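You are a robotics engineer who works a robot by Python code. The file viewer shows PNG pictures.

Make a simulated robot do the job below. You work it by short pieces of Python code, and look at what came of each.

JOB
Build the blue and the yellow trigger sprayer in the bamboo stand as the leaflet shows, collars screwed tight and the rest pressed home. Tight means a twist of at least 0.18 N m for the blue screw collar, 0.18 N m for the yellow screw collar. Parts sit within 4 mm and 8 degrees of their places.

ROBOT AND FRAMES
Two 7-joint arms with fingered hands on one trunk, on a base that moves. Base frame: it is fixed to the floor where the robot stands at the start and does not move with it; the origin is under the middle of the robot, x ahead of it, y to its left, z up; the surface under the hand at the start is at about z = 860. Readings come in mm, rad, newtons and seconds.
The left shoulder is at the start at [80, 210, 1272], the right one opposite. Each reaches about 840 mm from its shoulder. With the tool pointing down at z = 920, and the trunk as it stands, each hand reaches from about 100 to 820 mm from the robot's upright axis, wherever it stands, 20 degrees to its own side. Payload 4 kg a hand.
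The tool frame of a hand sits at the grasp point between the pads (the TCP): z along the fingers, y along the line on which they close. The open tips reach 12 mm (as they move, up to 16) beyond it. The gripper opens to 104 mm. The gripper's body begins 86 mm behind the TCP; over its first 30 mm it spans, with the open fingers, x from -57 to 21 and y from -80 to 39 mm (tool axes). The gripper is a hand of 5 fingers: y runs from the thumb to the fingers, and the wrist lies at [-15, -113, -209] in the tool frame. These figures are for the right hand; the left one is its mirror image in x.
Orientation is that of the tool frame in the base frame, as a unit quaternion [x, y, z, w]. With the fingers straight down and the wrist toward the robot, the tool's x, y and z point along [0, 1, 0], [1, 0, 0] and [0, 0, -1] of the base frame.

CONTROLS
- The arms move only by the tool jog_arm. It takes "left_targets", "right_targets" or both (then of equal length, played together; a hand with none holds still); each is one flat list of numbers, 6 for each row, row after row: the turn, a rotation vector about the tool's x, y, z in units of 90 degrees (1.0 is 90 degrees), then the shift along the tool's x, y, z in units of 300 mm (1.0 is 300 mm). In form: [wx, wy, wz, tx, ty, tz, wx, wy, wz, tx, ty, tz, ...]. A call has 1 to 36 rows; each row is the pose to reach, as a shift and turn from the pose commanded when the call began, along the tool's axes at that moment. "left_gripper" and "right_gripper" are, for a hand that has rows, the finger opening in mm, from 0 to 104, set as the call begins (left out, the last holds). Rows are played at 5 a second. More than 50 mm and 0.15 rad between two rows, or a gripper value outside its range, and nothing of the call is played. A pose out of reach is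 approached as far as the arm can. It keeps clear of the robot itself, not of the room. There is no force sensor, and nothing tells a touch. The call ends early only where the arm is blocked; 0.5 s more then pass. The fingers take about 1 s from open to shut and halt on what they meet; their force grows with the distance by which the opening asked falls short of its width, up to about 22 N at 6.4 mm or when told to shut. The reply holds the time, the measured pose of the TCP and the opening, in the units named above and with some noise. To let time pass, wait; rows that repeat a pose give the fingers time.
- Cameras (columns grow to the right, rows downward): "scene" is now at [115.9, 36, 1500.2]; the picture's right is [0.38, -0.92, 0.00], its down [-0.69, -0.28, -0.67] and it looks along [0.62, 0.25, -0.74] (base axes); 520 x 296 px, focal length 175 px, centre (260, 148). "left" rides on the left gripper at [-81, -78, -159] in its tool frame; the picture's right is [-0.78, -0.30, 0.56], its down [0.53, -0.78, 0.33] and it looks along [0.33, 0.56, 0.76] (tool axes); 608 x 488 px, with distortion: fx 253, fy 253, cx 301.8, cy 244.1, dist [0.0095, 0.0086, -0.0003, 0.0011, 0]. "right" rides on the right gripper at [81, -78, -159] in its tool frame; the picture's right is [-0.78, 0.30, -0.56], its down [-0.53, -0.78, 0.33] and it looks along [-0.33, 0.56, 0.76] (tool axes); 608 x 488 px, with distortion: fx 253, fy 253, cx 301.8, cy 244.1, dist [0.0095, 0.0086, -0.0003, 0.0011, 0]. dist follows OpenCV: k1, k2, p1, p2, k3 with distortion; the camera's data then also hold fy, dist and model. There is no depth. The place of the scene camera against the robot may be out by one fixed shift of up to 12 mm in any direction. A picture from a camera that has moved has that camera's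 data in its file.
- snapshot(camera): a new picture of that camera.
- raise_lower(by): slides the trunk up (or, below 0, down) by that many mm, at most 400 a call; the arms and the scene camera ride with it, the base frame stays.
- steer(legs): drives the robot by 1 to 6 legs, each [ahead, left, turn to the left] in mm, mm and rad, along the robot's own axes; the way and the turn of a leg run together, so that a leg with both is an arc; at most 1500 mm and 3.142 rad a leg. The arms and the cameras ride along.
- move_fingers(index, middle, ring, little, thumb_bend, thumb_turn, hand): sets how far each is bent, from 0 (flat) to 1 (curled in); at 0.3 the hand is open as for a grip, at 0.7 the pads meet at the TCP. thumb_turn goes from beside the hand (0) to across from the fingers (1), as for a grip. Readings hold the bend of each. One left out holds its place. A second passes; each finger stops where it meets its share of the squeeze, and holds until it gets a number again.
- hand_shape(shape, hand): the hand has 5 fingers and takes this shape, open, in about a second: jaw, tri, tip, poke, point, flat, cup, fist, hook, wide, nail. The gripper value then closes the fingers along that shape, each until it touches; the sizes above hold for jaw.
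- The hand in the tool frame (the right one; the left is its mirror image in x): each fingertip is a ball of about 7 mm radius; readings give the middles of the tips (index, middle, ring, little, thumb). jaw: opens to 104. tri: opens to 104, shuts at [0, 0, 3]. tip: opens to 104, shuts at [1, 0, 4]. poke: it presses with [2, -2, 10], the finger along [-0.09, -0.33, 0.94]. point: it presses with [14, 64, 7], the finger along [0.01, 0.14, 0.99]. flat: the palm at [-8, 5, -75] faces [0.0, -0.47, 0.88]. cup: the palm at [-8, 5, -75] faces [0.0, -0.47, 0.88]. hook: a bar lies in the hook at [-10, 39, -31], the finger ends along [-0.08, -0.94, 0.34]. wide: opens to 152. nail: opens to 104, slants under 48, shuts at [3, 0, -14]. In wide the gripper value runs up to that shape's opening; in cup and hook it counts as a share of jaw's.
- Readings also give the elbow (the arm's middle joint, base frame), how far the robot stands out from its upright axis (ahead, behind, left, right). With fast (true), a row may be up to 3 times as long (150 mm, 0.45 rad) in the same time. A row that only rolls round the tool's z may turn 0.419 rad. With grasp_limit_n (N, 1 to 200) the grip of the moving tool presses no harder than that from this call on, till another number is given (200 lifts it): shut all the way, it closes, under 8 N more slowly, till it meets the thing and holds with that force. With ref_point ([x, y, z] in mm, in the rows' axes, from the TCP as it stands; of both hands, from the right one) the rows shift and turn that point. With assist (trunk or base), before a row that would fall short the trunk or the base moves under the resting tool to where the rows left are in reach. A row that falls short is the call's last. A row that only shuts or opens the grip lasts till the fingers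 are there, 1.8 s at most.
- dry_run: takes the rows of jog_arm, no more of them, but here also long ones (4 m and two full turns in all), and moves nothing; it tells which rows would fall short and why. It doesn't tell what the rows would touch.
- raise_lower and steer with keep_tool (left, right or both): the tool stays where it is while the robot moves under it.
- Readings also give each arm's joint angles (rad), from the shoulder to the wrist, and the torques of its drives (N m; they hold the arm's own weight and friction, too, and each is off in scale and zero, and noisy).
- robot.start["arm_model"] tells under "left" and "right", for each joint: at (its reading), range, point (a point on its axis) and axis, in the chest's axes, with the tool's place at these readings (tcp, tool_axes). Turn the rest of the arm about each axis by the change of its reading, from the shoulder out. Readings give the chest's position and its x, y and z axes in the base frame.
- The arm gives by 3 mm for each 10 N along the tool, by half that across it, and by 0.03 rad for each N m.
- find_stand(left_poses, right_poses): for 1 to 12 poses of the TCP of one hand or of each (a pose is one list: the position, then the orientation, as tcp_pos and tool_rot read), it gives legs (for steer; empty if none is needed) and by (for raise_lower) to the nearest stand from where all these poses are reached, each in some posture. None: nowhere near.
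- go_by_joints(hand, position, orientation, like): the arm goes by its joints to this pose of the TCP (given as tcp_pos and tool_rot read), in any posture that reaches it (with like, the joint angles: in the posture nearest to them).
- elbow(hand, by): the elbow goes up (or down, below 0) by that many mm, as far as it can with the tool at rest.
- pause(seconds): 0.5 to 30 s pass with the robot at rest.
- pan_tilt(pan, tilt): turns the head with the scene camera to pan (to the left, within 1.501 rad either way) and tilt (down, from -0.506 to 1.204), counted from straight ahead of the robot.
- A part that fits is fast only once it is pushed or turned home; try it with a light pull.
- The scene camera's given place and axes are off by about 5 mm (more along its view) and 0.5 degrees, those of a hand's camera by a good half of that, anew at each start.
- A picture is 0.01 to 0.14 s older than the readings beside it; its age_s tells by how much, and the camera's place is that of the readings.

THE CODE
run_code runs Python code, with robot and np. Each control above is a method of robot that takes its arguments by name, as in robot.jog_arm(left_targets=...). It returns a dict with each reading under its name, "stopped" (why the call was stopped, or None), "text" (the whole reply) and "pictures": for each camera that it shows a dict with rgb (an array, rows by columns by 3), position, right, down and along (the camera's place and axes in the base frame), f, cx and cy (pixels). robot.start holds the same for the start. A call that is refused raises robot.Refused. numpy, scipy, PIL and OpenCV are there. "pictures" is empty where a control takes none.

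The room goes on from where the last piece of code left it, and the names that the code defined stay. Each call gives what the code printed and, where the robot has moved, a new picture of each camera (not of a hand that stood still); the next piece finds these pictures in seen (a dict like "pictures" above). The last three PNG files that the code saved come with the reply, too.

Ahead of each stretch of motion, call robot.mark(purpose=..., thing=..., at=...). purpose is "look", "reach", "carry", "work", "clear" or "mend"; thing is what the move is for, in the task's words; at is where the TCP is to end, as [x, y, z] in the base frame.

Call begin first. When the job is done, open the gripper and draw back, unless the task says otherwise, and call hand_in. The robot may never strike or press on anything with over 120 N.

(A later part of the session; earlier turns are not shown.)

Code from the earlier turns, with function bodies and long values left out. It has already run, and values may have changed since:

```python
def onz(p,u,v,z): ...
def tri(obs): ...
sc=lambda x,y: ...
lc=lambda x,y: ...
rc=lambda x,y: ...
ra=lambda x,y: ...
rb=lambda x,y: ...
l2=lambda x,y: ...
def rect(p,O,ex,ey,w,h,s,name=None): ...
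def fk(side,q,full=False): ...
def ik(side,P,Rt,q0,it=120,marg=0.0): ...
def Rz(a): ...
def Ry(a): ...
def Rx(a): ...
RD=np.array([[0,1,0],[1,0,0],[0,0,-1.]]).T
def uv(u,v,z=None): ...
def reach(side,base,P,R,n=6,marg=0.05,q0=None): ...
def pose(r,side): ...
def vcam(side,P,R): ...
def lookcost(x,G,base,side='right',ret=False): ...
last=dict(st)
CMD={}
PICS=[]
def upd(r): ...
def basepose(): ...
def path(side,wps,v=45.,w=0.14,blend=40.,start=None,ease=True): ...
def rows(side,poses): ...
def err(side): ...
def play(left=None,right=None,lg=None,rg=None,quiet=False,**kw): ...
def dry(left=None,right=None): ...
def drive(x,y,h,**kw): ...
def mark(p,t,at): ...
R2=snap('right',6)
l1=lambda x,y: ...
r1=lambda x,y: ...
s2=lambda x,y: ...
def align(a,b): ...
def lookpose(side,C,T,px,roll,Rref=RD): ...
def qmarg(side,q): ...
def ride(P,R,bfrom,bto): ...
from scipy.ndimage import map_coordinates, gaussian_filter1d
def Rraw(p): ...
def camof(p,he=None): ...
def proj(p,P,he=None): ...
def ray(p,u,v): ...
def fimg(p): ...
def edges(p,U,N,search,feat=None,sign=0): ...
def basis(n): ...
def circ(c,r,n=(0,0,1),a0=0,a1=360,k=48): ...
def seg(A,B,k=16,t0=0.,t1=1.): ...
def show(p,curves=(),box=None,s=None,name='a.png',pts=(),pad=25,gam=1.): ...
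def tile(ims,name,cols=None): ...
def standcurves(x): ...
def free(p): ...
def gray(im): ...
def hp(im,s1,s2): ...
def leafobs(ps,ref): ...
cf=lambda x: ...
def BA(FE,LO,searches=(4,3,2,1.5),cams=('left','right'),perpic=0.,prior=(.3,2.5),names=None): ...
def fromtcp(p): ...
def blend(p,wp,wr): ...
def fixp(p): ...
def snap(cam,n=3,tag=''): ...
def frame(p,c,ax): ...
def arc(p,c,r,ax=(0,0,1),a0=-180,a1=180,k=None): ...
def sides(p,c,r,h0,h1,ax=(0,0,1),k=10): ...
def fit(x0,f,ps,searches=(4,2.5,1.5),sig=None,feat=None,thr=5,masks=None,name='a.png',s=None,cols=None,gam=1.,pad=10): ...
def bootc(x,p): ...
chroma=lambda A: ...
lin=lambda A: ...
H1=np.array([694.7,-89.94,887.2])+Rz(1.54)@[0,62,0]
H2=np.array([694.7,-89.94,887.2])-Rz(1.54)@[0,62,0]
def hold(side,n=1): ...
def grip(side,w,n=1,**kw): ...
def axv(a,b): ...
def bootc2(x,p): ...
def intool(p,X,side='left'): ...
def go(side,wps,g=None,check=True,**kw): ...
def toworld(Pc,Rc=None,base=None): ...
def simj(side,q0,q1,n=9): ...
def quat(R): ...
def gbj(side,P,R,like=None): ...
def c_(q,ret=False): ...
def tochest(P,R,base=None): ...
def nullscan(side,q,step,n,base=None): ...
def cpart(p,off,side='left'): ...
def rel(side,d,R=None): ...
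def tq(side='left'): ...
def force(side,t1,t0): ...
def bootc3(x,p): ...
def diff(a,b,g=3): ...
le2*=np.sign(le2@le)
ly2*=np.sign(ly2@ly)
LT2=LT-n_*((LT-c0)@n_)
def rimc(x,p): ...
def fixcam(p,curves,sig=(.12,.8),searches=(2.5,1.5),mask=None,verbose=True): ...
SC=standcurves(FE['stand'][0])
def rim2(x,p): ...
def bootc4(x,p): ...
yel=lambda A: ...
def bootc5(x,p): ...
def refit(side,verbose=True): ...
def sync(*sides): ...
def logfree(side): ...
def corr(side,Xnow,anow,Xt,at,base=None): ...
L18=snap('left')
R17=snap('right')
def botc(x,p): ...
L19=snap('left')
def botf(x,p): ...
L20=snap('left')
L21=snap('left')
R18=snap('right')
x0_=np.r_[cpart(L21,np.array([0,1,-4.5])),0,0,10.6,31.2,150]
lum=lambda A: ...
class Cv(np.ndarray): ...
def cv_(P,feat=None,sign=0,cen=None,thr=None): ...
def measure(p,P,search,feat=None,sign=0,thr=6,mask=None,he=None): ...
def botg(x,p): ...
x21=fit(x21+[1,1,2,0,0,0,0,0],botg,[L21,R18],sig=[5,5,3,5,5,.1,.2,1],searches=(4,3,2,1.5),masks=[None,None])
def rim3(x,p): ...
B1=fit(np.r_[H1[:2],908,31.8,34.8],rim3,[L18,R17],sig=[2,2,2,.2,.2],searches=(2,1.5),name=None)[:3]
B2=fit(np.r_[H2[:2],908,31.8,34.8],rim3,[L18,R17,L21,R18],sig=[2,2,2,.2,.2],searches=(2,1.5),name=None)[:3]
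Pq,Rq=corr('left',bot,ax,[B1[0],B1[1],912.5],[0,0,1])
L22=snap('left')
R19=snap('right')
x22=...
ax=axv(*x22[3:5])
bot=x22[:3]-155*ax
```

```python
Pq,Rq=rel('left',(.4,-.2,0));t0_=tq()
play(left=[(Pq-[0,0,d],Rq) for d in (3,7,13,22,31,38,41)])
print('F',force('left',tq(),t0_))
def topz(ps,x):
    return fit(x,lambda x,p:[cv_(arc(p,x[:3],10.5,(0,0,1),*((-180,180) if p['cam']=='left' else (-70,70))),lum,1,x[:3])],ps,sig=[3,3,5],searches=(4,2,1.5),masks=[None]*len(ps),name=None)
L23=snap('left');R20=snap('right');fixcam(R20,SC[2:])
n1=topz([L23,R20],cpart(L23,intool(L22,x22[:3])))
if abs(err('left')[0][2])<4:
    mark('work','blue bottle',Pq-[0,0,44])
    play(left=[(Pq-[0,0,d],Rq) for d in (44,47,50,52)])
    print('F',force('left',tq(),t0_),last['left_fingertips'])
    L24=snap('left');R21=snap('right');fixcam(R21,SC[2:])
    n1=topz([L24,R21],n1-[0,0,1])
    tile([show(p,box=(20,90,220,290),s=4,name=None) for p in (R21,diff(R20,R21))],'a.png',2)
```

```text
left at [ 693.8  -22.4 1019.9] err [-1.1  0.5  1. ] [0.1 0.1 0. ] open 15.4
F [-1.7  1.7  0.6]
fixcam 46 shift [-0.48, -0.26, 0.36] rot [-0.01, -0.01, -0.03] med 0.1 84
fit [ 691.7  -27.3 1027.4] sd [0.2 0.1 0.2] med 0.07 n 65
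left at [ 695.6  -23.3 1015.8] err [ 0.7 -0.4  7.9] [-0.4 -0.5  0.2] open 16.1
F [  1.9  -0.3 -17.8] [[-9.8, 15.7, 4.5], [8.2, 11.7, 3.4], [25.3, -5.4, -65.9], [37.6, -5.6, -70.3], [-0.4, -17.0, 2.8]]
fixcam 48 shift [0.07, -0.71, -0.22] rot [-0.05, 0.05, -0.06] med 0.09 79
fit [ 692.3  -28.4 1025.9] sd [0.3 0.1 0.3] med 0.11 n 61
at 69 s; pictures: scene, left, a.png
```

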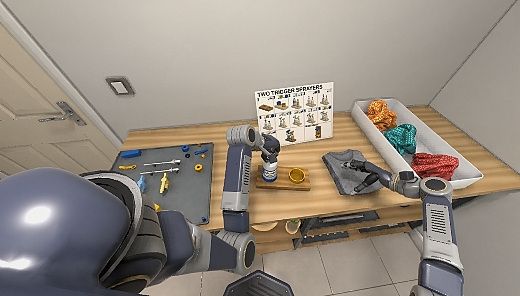

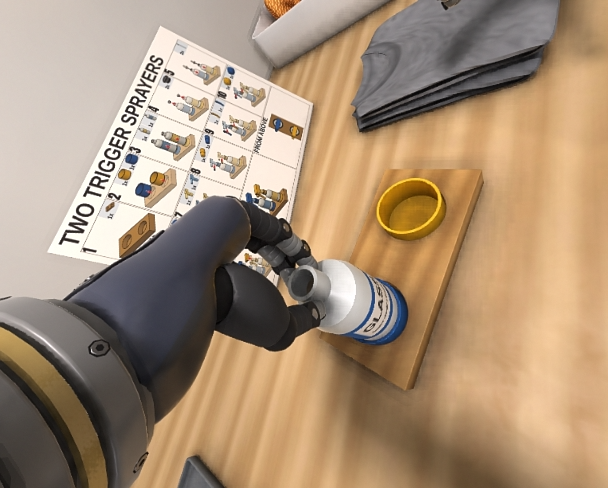

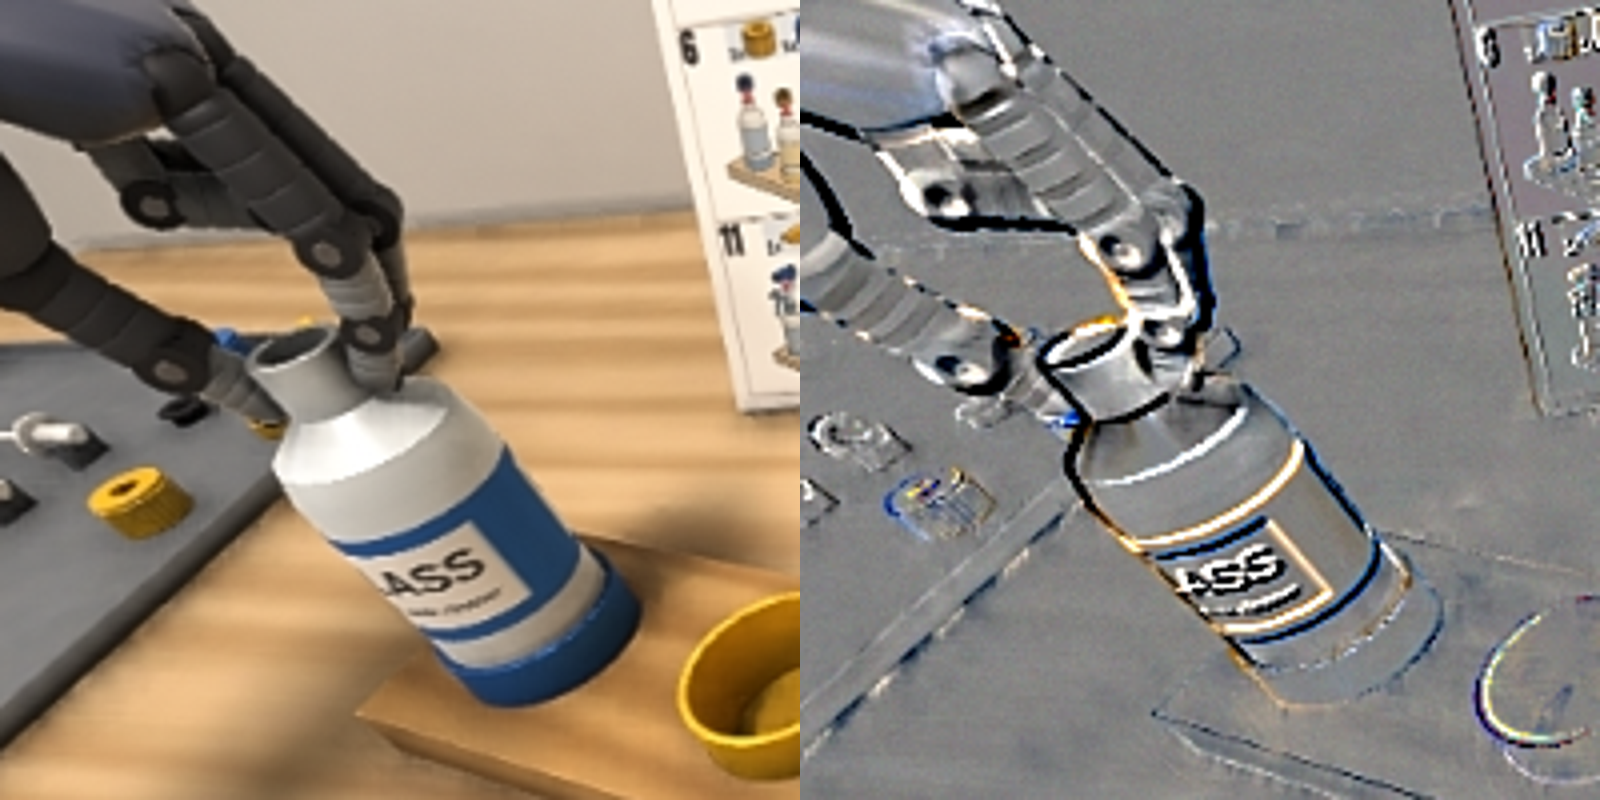

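```python
play(left=[(Pq-[0,0,d],Rq) for d in (46,41,38)])
print('F',force('left',tq(),t0_),last['left_fingertips'])
L25=snap('left');R22=snap('right');fixcam(R22,SC[2:])
n_=topz([L25,R22],n1+[0,0,2])
tile([show(p,box=(60,170,220,290),s=5,name=None) for p in (R22,diff(R21,R22))],'a.png',2)
```

```text
left at [ 695.1  -23.4 1021.6] err [ 0.2 -0.5 -0.3] [-0.   0.1  0. ] open 15.0
F [-0.8  2.8  2.2] [[-10.7, 15.3, 4.2], [8.8, 12.5, 4.1], [25.3, -5.4, -65.9], [37.6, -5.6, -70.3], [0.9, -17.3, 2.0]]
fixcam 50 shift [-0.02, 0.1, -0.24] rot [-0.04, 0.11, -0.05] med 0.1 80
fit [ 693.   -27.6 1030.1] sd [0.3 0.1 0.4] med 0.09 n 62
at 70 s; pictures: scene, left, a.png
```

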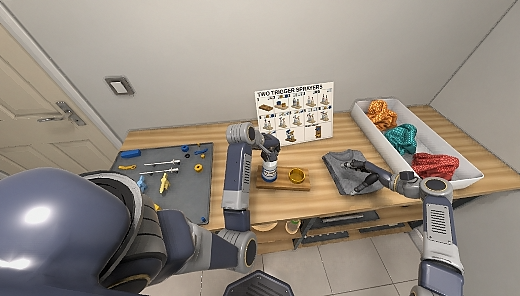

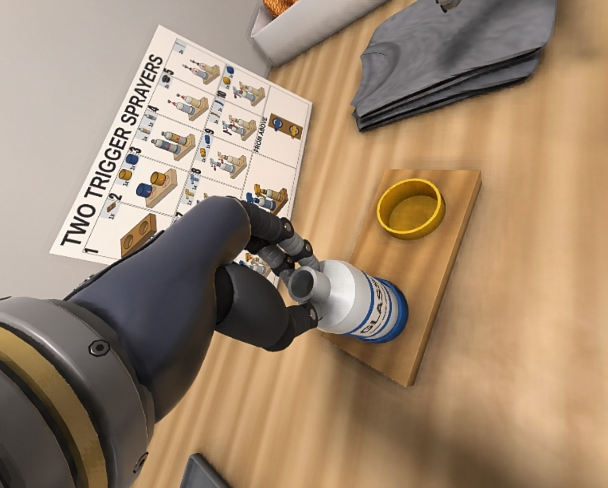

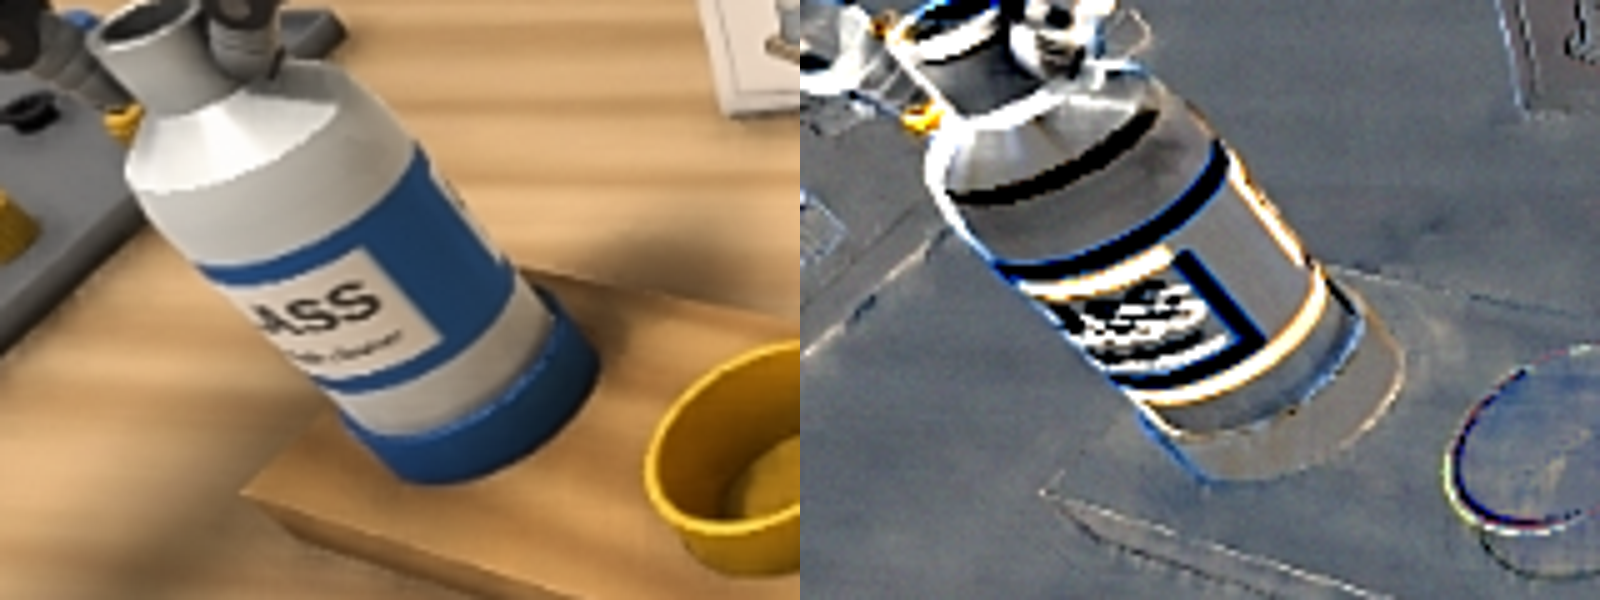

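```python
np.set_printoptions(precision=2)
def bands(x,p):
    c=np.array([692.8,-28,0]);return [arc(p,c+[0,0,x[0]],31.3,a0=-60,a1=60),arc(p,c+[0,0,x[1]],31.3,a0=-60,a1=60),arc(p,c+[0,0,x[2]],31.8,a0=-60,a1=60),arc(p,c+[0,0,x[3]],36,a0=-60,a1=60)]
fit([922,970,908,887],bands,[R21,L24],searches=(5,3,1.5),name='a.png',masks=[None,None],pad=20)
im=rect(R2,LT2+le2*120+ly2*212,le2,ly2,85,85,15)
for x in (575,895):
    col=im[:,x-12:x+12].astype(float).mean((1,2));d=gaussian_filter1d(col,4)
    print(x,[(i,int(d[i])) for i in range(380,1060) if d[i]<d[i-1] and d[i]<=d[i+1]])
rect(R2,LT2+le2*85+ly2*28,le2,ly2,165,90,9,'b.png');
```

```text
fit [922.59 972.08 908.66 887.8 ] sd [0.61 0.36 0.55 0.45] med 0.22 n 107
575 [(402, 49), (463, 194), (506, 167), (545, 154), (573, 70), (601, 103), (616, 104), (640, 103), (673, 104), (695, 103), (713, 103), (741, 87), (777, 152), (811, 61), (833, 74), (844, 73), (872, 63), (915, 118), (961, 64), (1000, 75), (1016, 74), (1042, 69)]
895 [(418, 136), (490, 40), (524, 87), (559, 64), (605, 192), (651, 167), (722, 95), (751, 123), (777, 124), (800, 124), (822, 124), (856, 124), (895, 92), (925, 151), (954, 56), (991, 109), (1027, 87)]
at 70 s; pictures: a.png, b.png
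```

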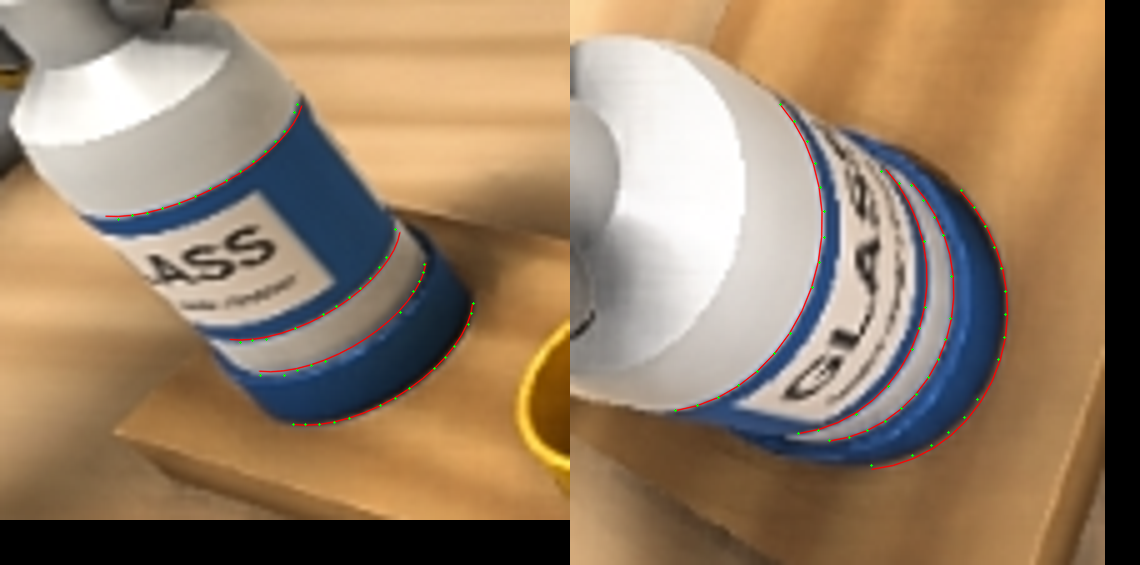

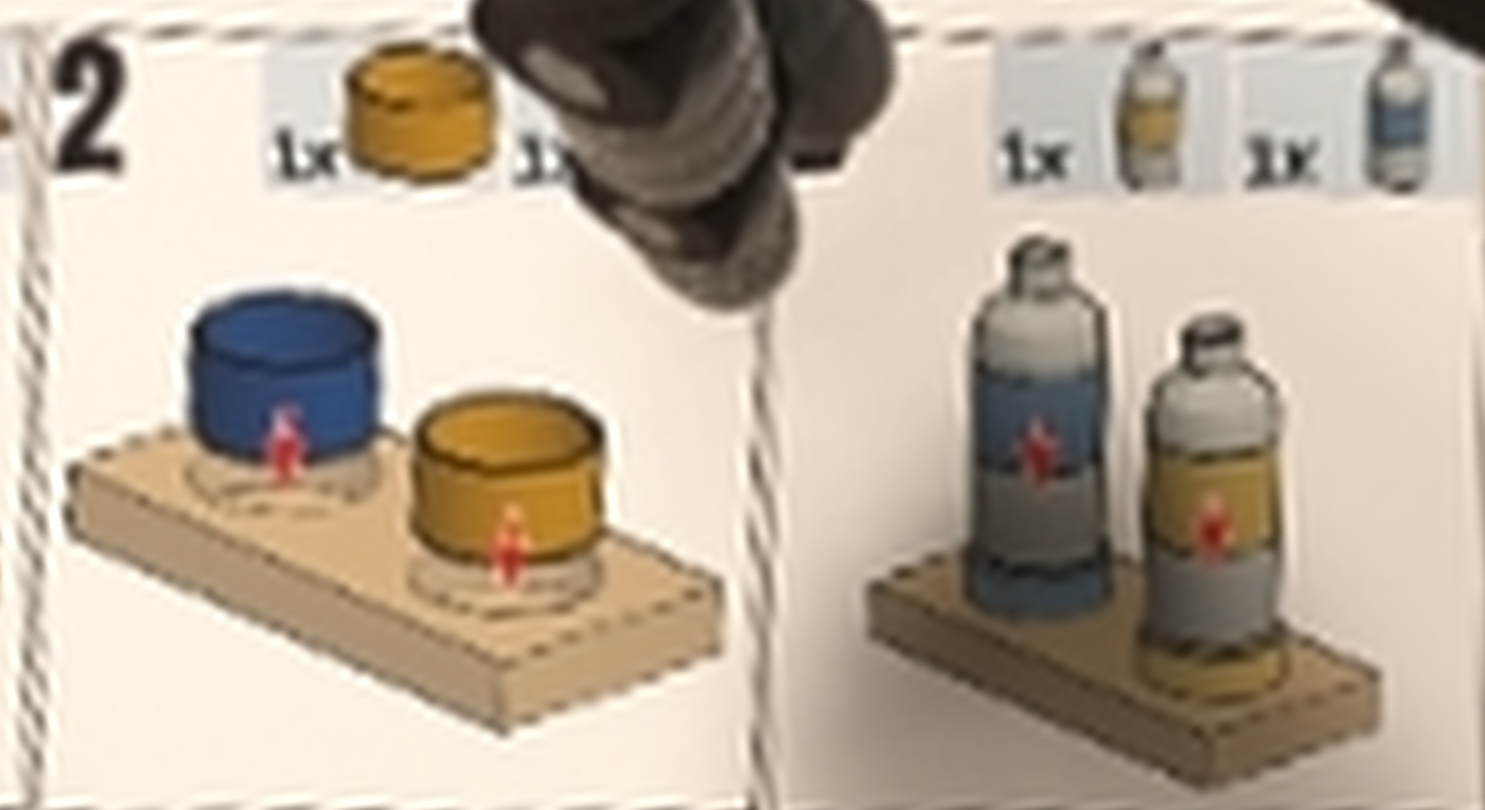

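```python
def gap(p,x0=[922.6,972,908.7,887.8]):
    import io,contextlib
    with contextlib.redirect_stdout(io.StringIO()): x=fit(x0,bands,[p],searches=(3,1.5),name=None,masks=[None])
    return round((x[0]+x[1])/2-x[2],2)
print('before',gap(R20),gap(R21),gap(R22,[926,976,908.7,887.8]))
mark('work','blue bottle',Pq-[0,0,44])
for ds in [(43,48,52,55,55),(50,46,44),(42.5,)]:
    play(left=[(Pq-[0,0,d],Rq) for d in ds],quiet=True)
    p=snap('right');print(ds[-1],'gap',gap(p),'tcp',last['left_tcp_pos'],'cam',robot.snapshot(camera='left')['pictures']['left']['position'],'F',force('left',tq(),t0_))
```

```text
before 41.26 39.06 47.09
55 gap 41.24 tcp [694.4, -24.2, 1016.1] cam [ 573.   -35.7 1166.8] F [  1.58  -0.53 -22.01]
44 gap 41.55 tcp [696.9, -22.3, 1014.9] cam [ 575.2  -35.9 1170.1] F [-1.7   2.63 -0.54]
42.5 gap 41.86 tcp [696.8, -22.2, 1015.3] cam [ 575.4  -35.9 1170.4] F [-0.42  2.32  0.39]
at 72 s; pictures: scene, left
```

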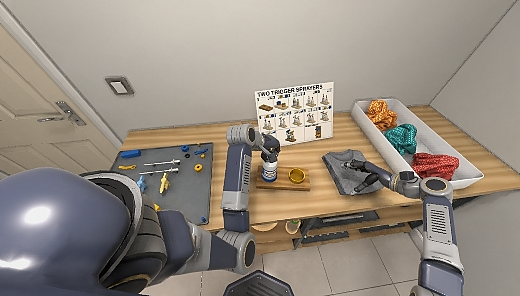

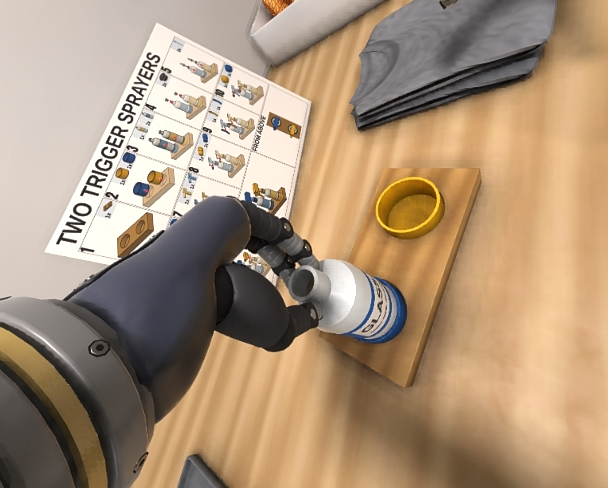

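```python
L26=snap('left');R23=snap('right');fixcam(R23,SC[2:]);fixcam(L26,SC[2:])
n_=topz([L26,R23],n1)
x=fit([922,970,908,887],bands,[R23,L26],searches=(5,3,1.5),name=None,masks=[None,None],pad=20)
print([p['id'] for p in PICS[-6:]])
Rp_=PICS[-5]
tile([show(p,box=(20,120,220,290),s=4,name=None) for p in (R21,Rp_,diff(R21,Rp_,2),diff(Rp_,R23,2))],'a.png',2)
```

```text
fixcam 55 shift [0.34, -0.33, -0.04] rot [0.02, 0.06, -0.01] med 0.08 82
fixcam 54 shift [-1.82, 0.01, 0.76] rot [0.02, 0.07, 0.05] med 0.11 71
fit [ 691.17  -27.6  1026.08] sd [0.21 0.14 0.2 ] med 0.07 n 65
fit [923.7  969.65 905.46 887.37] sd [0.57 0.72 0.68 0.43] med 0.26 n 93
[50, 51, 52, 53, 54, 55]
at 72 s; pictures: a.png
```

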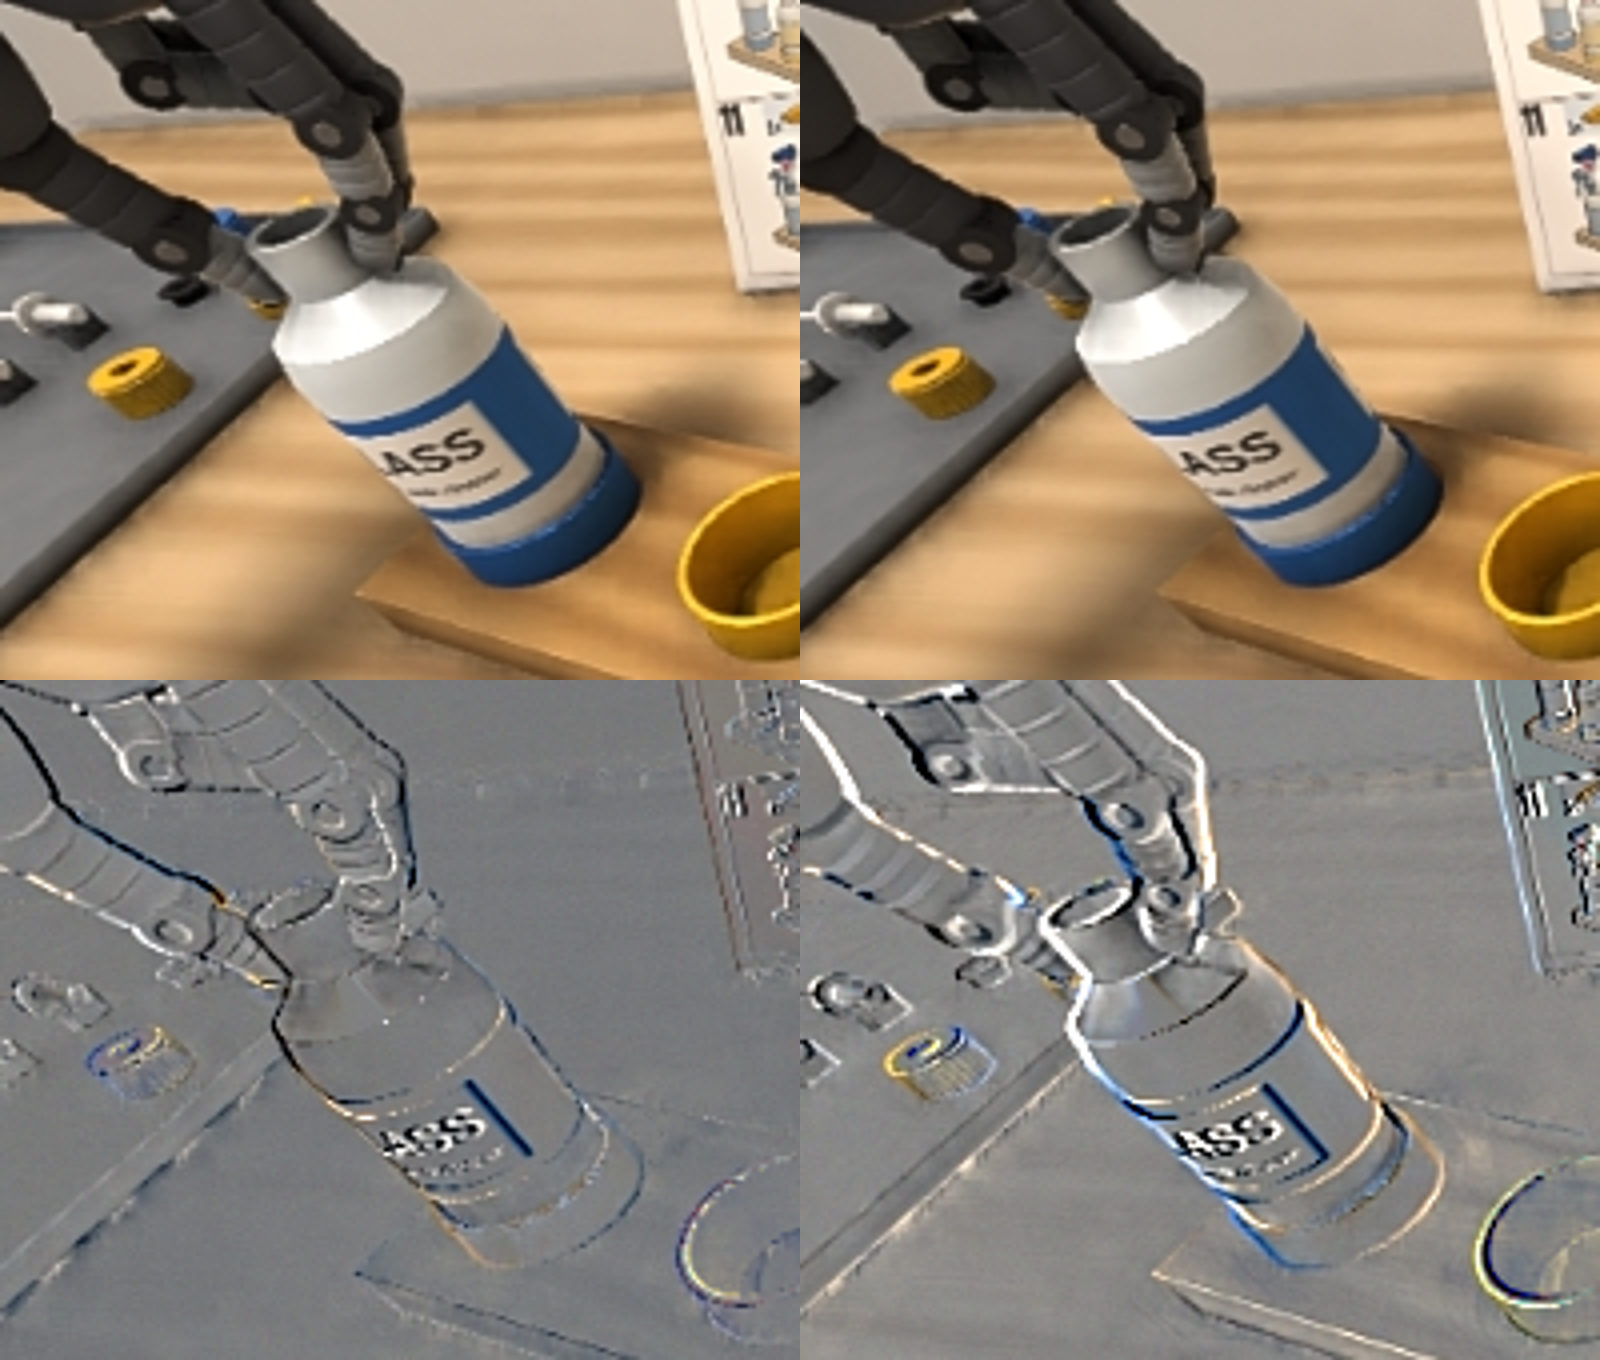

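```python
play(left=[(Pq-[0,0,40.5],Rq)],quiet=True)
L27=snap('left');R24=snap('right');fixcam(R24,SC[2:]);fixcam(L27,SC[2:])
n_=topz([L27,R24],n_+[0,0,1]);print(last['left_tcp_pos'],L27['raw']['position'],'F',force('left',tq(),t0_))
tile([show(p,box=(60,140,200,290),s=6,name=None) for p in (R24,diff(R23,R24,3))],'a.png',2)
```

```text
fixcam 57 shift [0.26, -0.08, -0.02] rot [0.01, 0.11, -0.0] med 0.06 80
fixcam 56 shift [-0.62, 0.26, -1.58] rot [-0.03, 0.04, 0.06] med 0.13 72
fit [ 691.72  -27.87 1028.21] sd [0.22 0.13 0.22] med 0.08 n 67
[695.6, -22.9, 1020.6] [ 576.   -36.2 1172.8] F [-1.68  2.92  2.39]
at 73 s; pictures: scene, a.png
```

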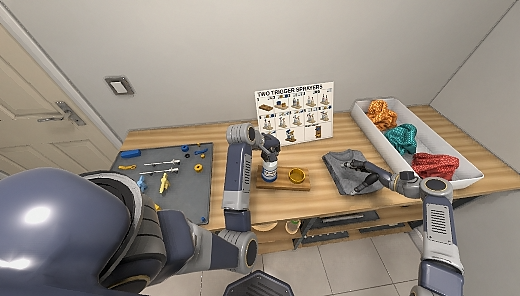

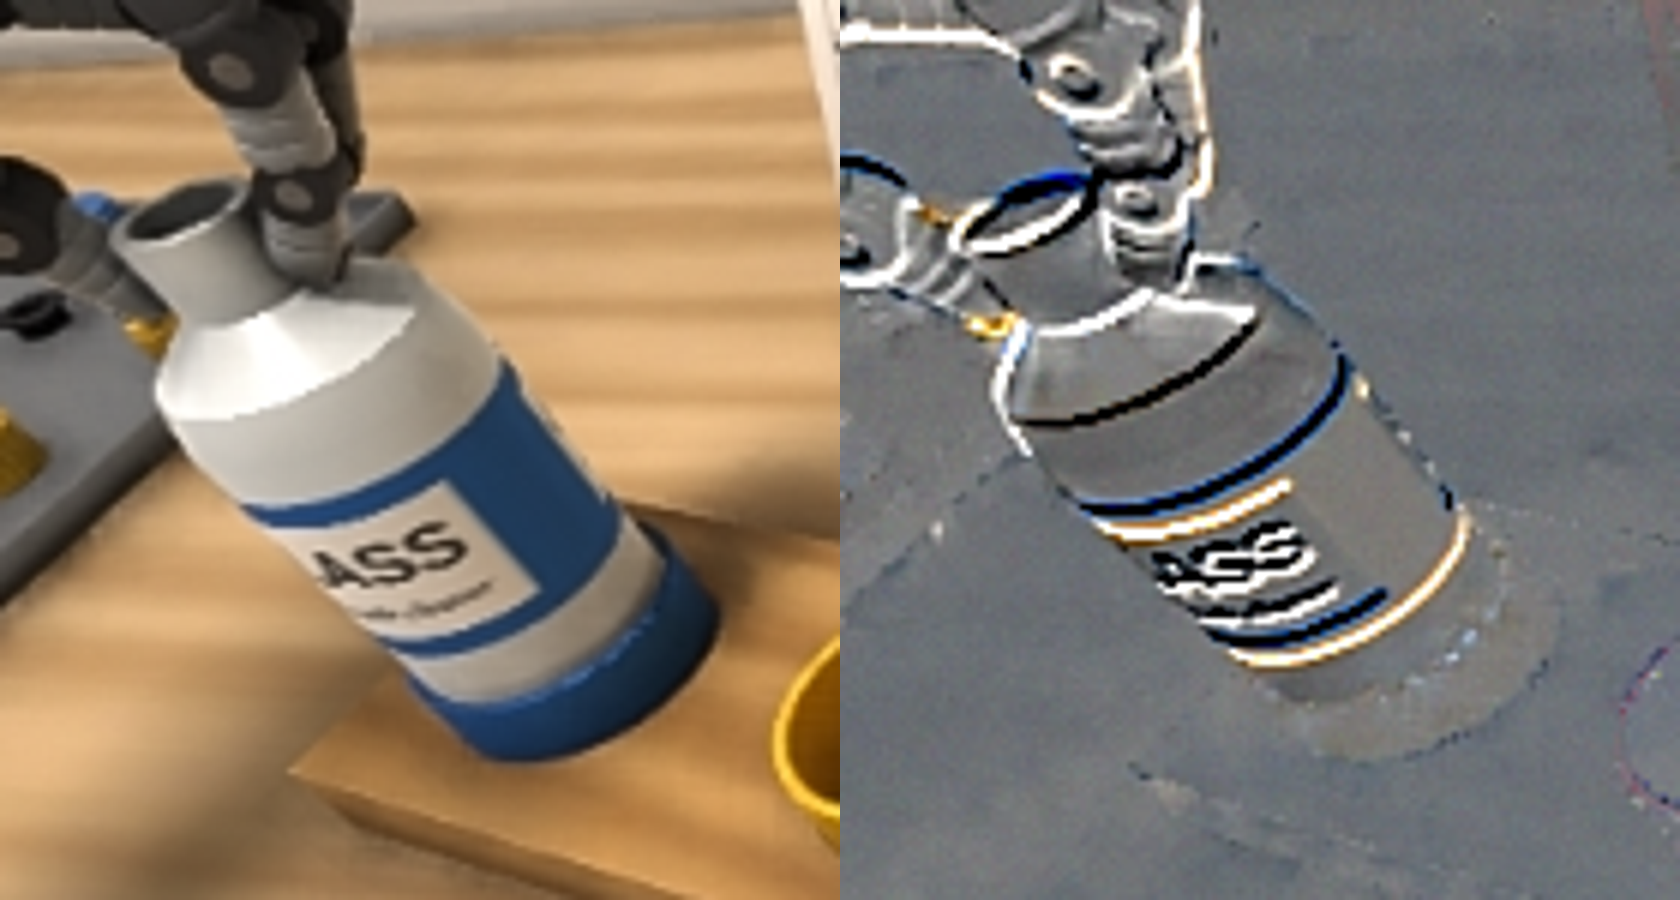

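```python
np.set_printoptions(precision=1)
play(left=[(Pq+[.5,0,-d],Rq) for d in (45,50,46)],quiet=True)
mark('clear','blue bottle',Pq+[0,0,20])
grip('left',56)
mark('reach','yellow bottle',(526,663,1014))
go('left',[(CMD['left'][0]+[0,0,45],None,25),((620,250,1095),Rz(10)@RD),((530,560,1090),Rz(50)@RD),((526,663,1070),Rz(55)@RD),((526,663,1050),None,20)],blend=30)
logfree('left')
L28=snap('left');R25=snap('right');print(last['left_joint angles'],last['left_fingertips'],last['left_elbow'])
def botf(x,p):
    c=np.array(x[:3]);ri,R=x[3:5];b=np.array([c[0],c[1],866.]);return [cv_(arc(p,c,ri),lum,1,c),arc(p,b+[0,0,3],R,a0=-60,a1=60)]+sides(p,b,R,8,100)
xb2=fit([526,663,1020.5,10.5,31.1],botf,[L28,L19,L20],sig=[5,5,2,.2,.2],searches=(3,2,1.5),name='b.png')
```

```text
left at [ 695.   -23.2 1013.7] err [-0.4 -0.3 -0.2] [-0.   0.3  0.2] open 56.2
tips [[-8.2, 35.0, 4.1], [10.0, 35.1, 3.9], [25.0, -7.0, -55.7], [36.6, -8.5, -62.7], [-0.1, -36.0, 3.1]]
left at [ 525.3  664.8 1050.7] err [-0.7  1.8  0.7] [ 0.  0. -0.] open 56.6
[0.972, 0.993, 1.018, 1.222, -0.415, -1.295, -0.691] [[-8.2, 35.0, 4.1], [10.0, 35.1, 3.9], [25.1, -7.5, -55.2], [37.3, -7.9, -61.4], [-0.1, -36.0, 3.1]] [479.4, 295.1, 1180.7]
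fit [ 526.4  663.3 1019.6   10.5   31.5] sd [0.1 0.2 0.3 0.1 0.2] med 0.14 n 207
at 80 s; pictures: scene, left, b.png
```

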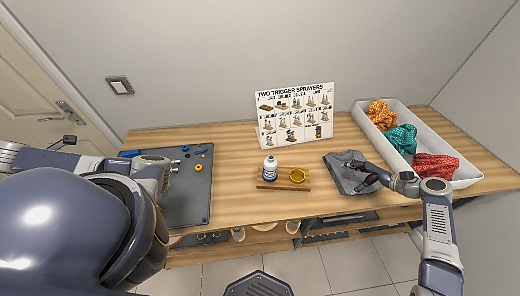

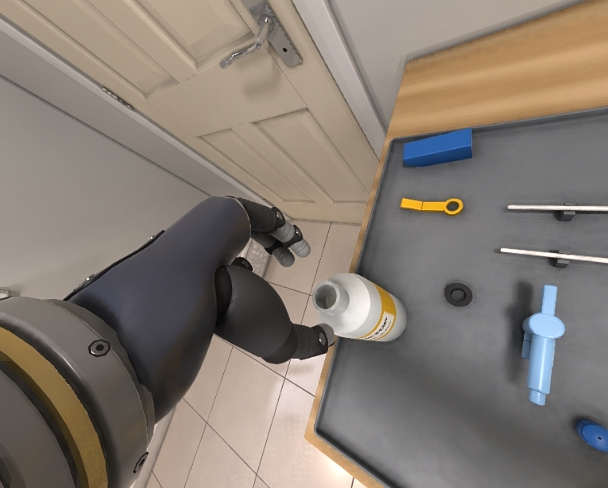

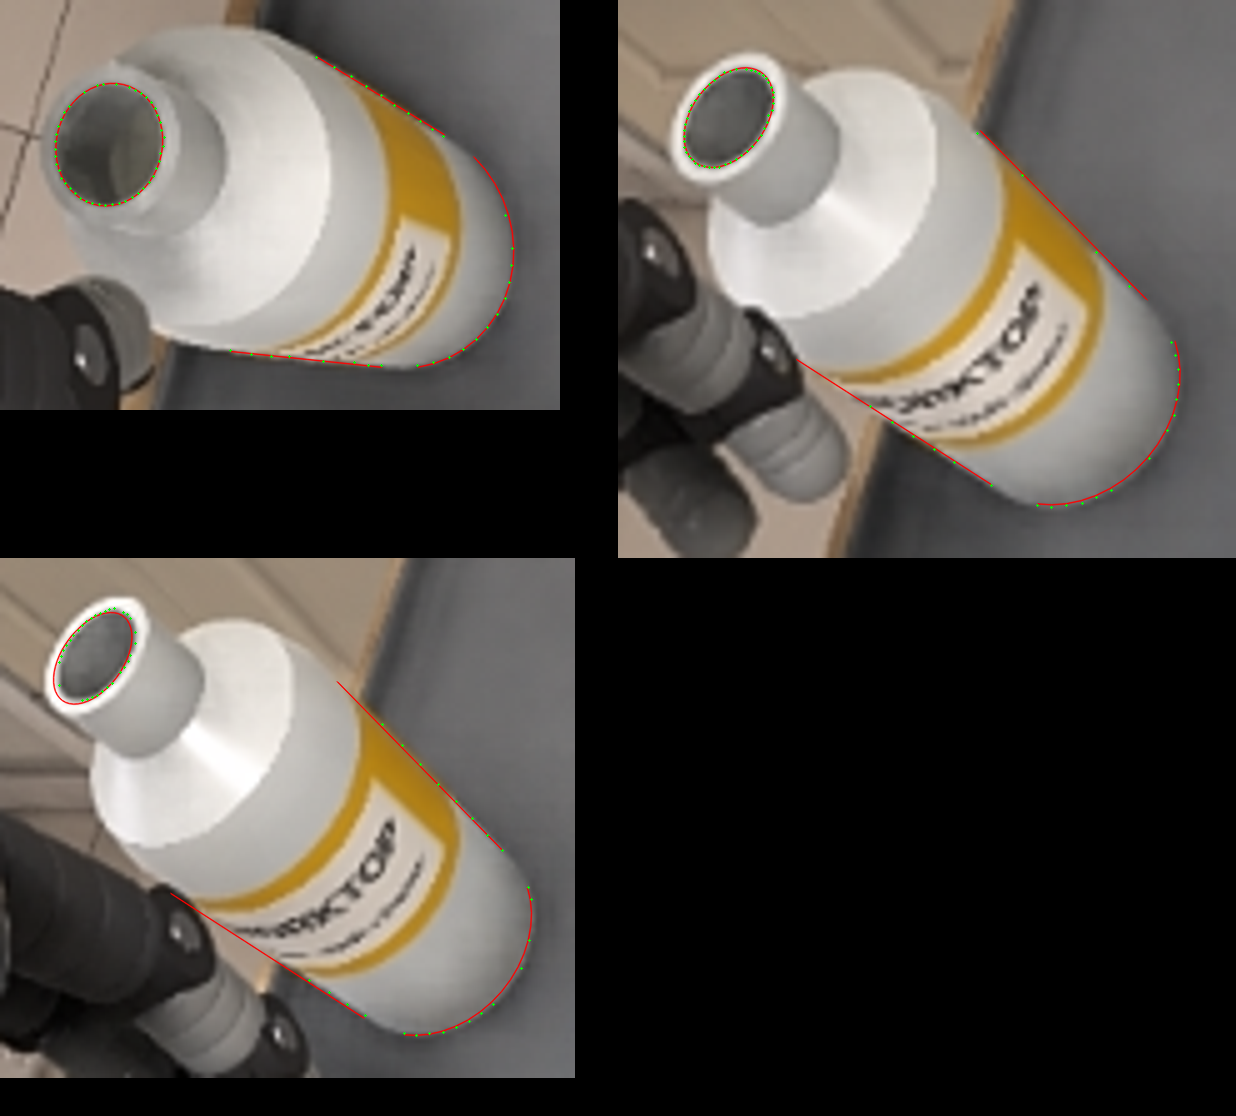

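```python
Rg=CMD['left'][1];Pg=np.array([526.4,663.3,1013])+Rg@[2,-1,0]
go('left',[(Pg,None,15)],g=44);logfree('left')
grip('left',0)
Rt=Rz(-5)@RD;T=np.array([B2[0],B2[1],908+9+148.5])-Rt@[-3.5,1,0]
mark('carry','yellow bottle',T-[0,0,46])
go('left',[(CMD['left'][0]+[0,0,70],None,25),((540,450,1115),Rz(35)@RD),((580,0,1105),Rz(5)@RD),((610,-140,1095),Rt),(T+[0,0,18],None,30),(T,None,12)],blend=35,v=42)
logfree('left')
L29=snap('left');R26=snap('right');print(last['left_joint angles'],last['left_fingertips'])
fixcam(L29,SC[2:]);fixcam(R26,SC[2:])
x0_=np.r_[cpart(L29,np.array([-3.5,1,-6.5])),0,0,10.5,31.1,155.5]
def botg0(x,p): return [np.asarray(c) for c in botg(x,p)[:-1]]+botg(x,p)[-1:]
x29=fit(x0_,botg,[L29,R26],sig=[5,5,2,5,5,.1,.1,.2],searches=(12,8,5,3),feat=lin,name=None,masks=[None,None])
x29=fit(x29,botg,[L29,R26],sig=[5,5,2,5,5,.1,.1,.2],searches=(3,2,1.5),masks=[None,None])
ax=axv(*x29[3:5]);bot=x29[:3]-155*ax;print(intool(L29,x29[:3]),bot,B2)
```

```text
left at [ 523.8  665.1 1013.2] err [-0.4  1.5  0.2] [-0.2 -0.1 -0. ] open 43.0
left at [ 524.4  665.  1014.2] err [0.3 1.2 1.2] [-0.2 -0.1 -0. ] open 16.3
tips [[-9.1, 15.1, 4.0], [8.7, 11.5, 4.2], [25.0, -7.3, -55.8], [36.5, -7.7, -62.1], [-0.1, -21.9, 3.2]]
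left at [ 694.1 -147.2 1065.3] err [-1.1  0.5 -0.2] [-0.2 -0.2  0.2] open 14.7
[-0.908, 0.747, 0.7, 1.496, -0.7, -1.426, 0.274] [[-9.1, 15.1, 4.0], [9.1, 10.7, 2.8], [26.0, -3.9, -65.8], [37.1, -6.4, -70.3], [1.7, -17.6, 2.4]]
fixcam 60 shift [-0.03, 0.49, -1.11] rot [-0.01, 0.05, 0.04] med 0.2 55
fixcam 61 shift [-0.02, 0.47, -0.17] rot [-0.01, 0.02, -0.05] med 0.12 76
fit [ 692.5 -152.1 1072.2    2.9    1.4   10.5   30.9  155.6] sd [0.2 0.2 0.2 0.1 0.1 0.1 0.1 0.2] med 0.23 n 144
fit [ 692.4 -152.4 1072.5    2.8    1.4   10.4   31.1  155.5] sd [0.2 0.2 0.3 0.1 0.1 0.1 0.2 0.3] med 0.16 n 156
[-5.4 -1.3 -7.2] [ 684.9 -156.3  917.7] [ 695.9 -151.3  907.5]
at 90 s; pictures: scene, left, a.png
```

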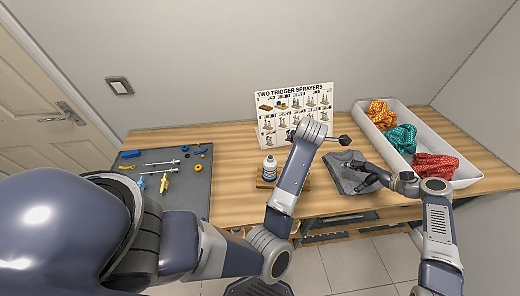

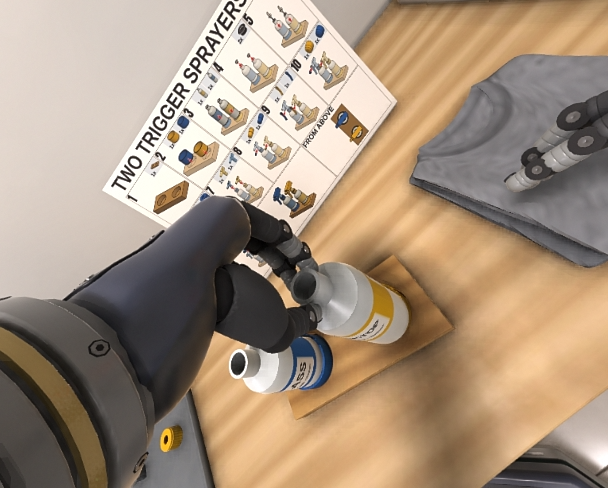

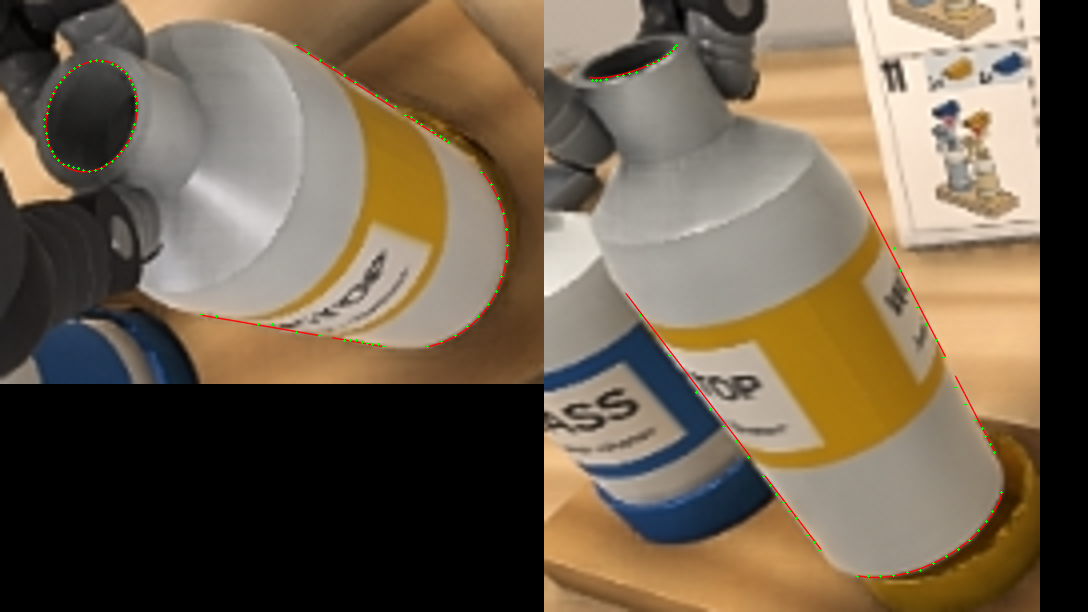

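```python
Pq,Rq=corr('left',bot,ax,[B2[0],B2[1],912.],[0,0,1])
go('left',[(Pq,Rq)],v=4,ease=False);logfree('left')
L30=snap('left');R27=snap('right');fixcam(L30,SC[2:]);fixcam(R27,SC[2:])
x30=fit(np.r_[B2[:2],912+155,0,0,x29[5:]],botg,[L30,R27],sig=[5,5,3,5,5,.1,.1,.2],searches=(3,2,1.5),masks=[None,None],name=None)
ax=axv(*x30[3:5]);bot=x30[:3]-155*ax;d=B2-bot;print(bot,d)
assert np.linalg.norm(d[:2])<2.5
Pq,Rq=rel('left',(d[0],d[1],0));t0_=tq();dz=bot[2]-871
play(left=[(Pq-[0,0,d],Rq) for d in (2,6,13,22,31,dz-3,dz)])
print('F',force('left',tq(),t0_))
assert abs(err('left')[0][2])<4
mark('work','yellow bottle',Pq-[0,0,dz])
play(left=[(Pq-[0,0,dz+d],Rq) for d in (4,8,12,12)]);print('F',force('left',tq(),t0_))
play(left=[(Pq-[0,0,dz+d],Rq) for d in (7,3)])
L31=snap('left');R28=snap('right');fixcam(R28,SC[2:]);fixcam(L31,SC[2:])
n2=topz([L31,R28],np.r_[B2[:2],1026])
def tipsw(p,side='left'): P,R=p[side+'_pose'];return P+p[side+'_tips']@R.T
def balls(p,C,r=7): return [circ(c,r,c-camof(p)[0]) for c in C]
tile([show(p,balls(p,tipsw(L31)[[0,1,4]]),s=9,name=None) for p in (L31,R28)],'a.png')
```

```text
left at [ 698.6 -146.  1059.7] err [-0.3  0.2 -0.6] [0.  0.2 0.2] open 14.1
fixcam 62 shift [-0.99, 0.94, -0.76] rot [0.01, 0.02, -0.0] med 0.14 52
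fixcam 63 shift [0.07, 0.65, -0.24] rot [-0.02, 0.03, -0.05] med 0.1 71
fit [ 695.7 -151.1 1066.8   -0.5   -0.3   10.4   31.1  154.9] sd [0.2 0.2 0.2 0.1 0.2 0.1 0.1 0.6] med 0.11 n 158
[ 697.  -150.4  911.8] [-1.2 -0.9 -4.3]
left at [ 697.7 -148.3 1019.2] err [-0.1 -1.2 -0.2] [0.  0.2 0.3] open 14.0
F [-1.2  0.7 -1. ]
left at [ 699.3 -146.9 1017.4] err [ 1.5  0.2 10. ] [-0.3 -0.6  0.1] open 15.1
F [ -0.5  -1.3 -18.7]
left at [ 697.9 -147.  1018. ] err [0.1 0.1 1.6] [0.1 0.1 0.2] open 15.2
fixcam 65 shift [-0.55, -0.78, 0.39] rot [-0.04, 0.04, -0.03] med 0.12 72
fixcam 64 shift [-0.42, 0.33, -0.57] rot [0.02, 0.09, 0.04] med 0.13 62
fit [ 696.5 -153.2 1025.9] sd [0.4 0.3 0.5] med 0.09 n 52
at 94 s; pictures: scene, left, a.png
```

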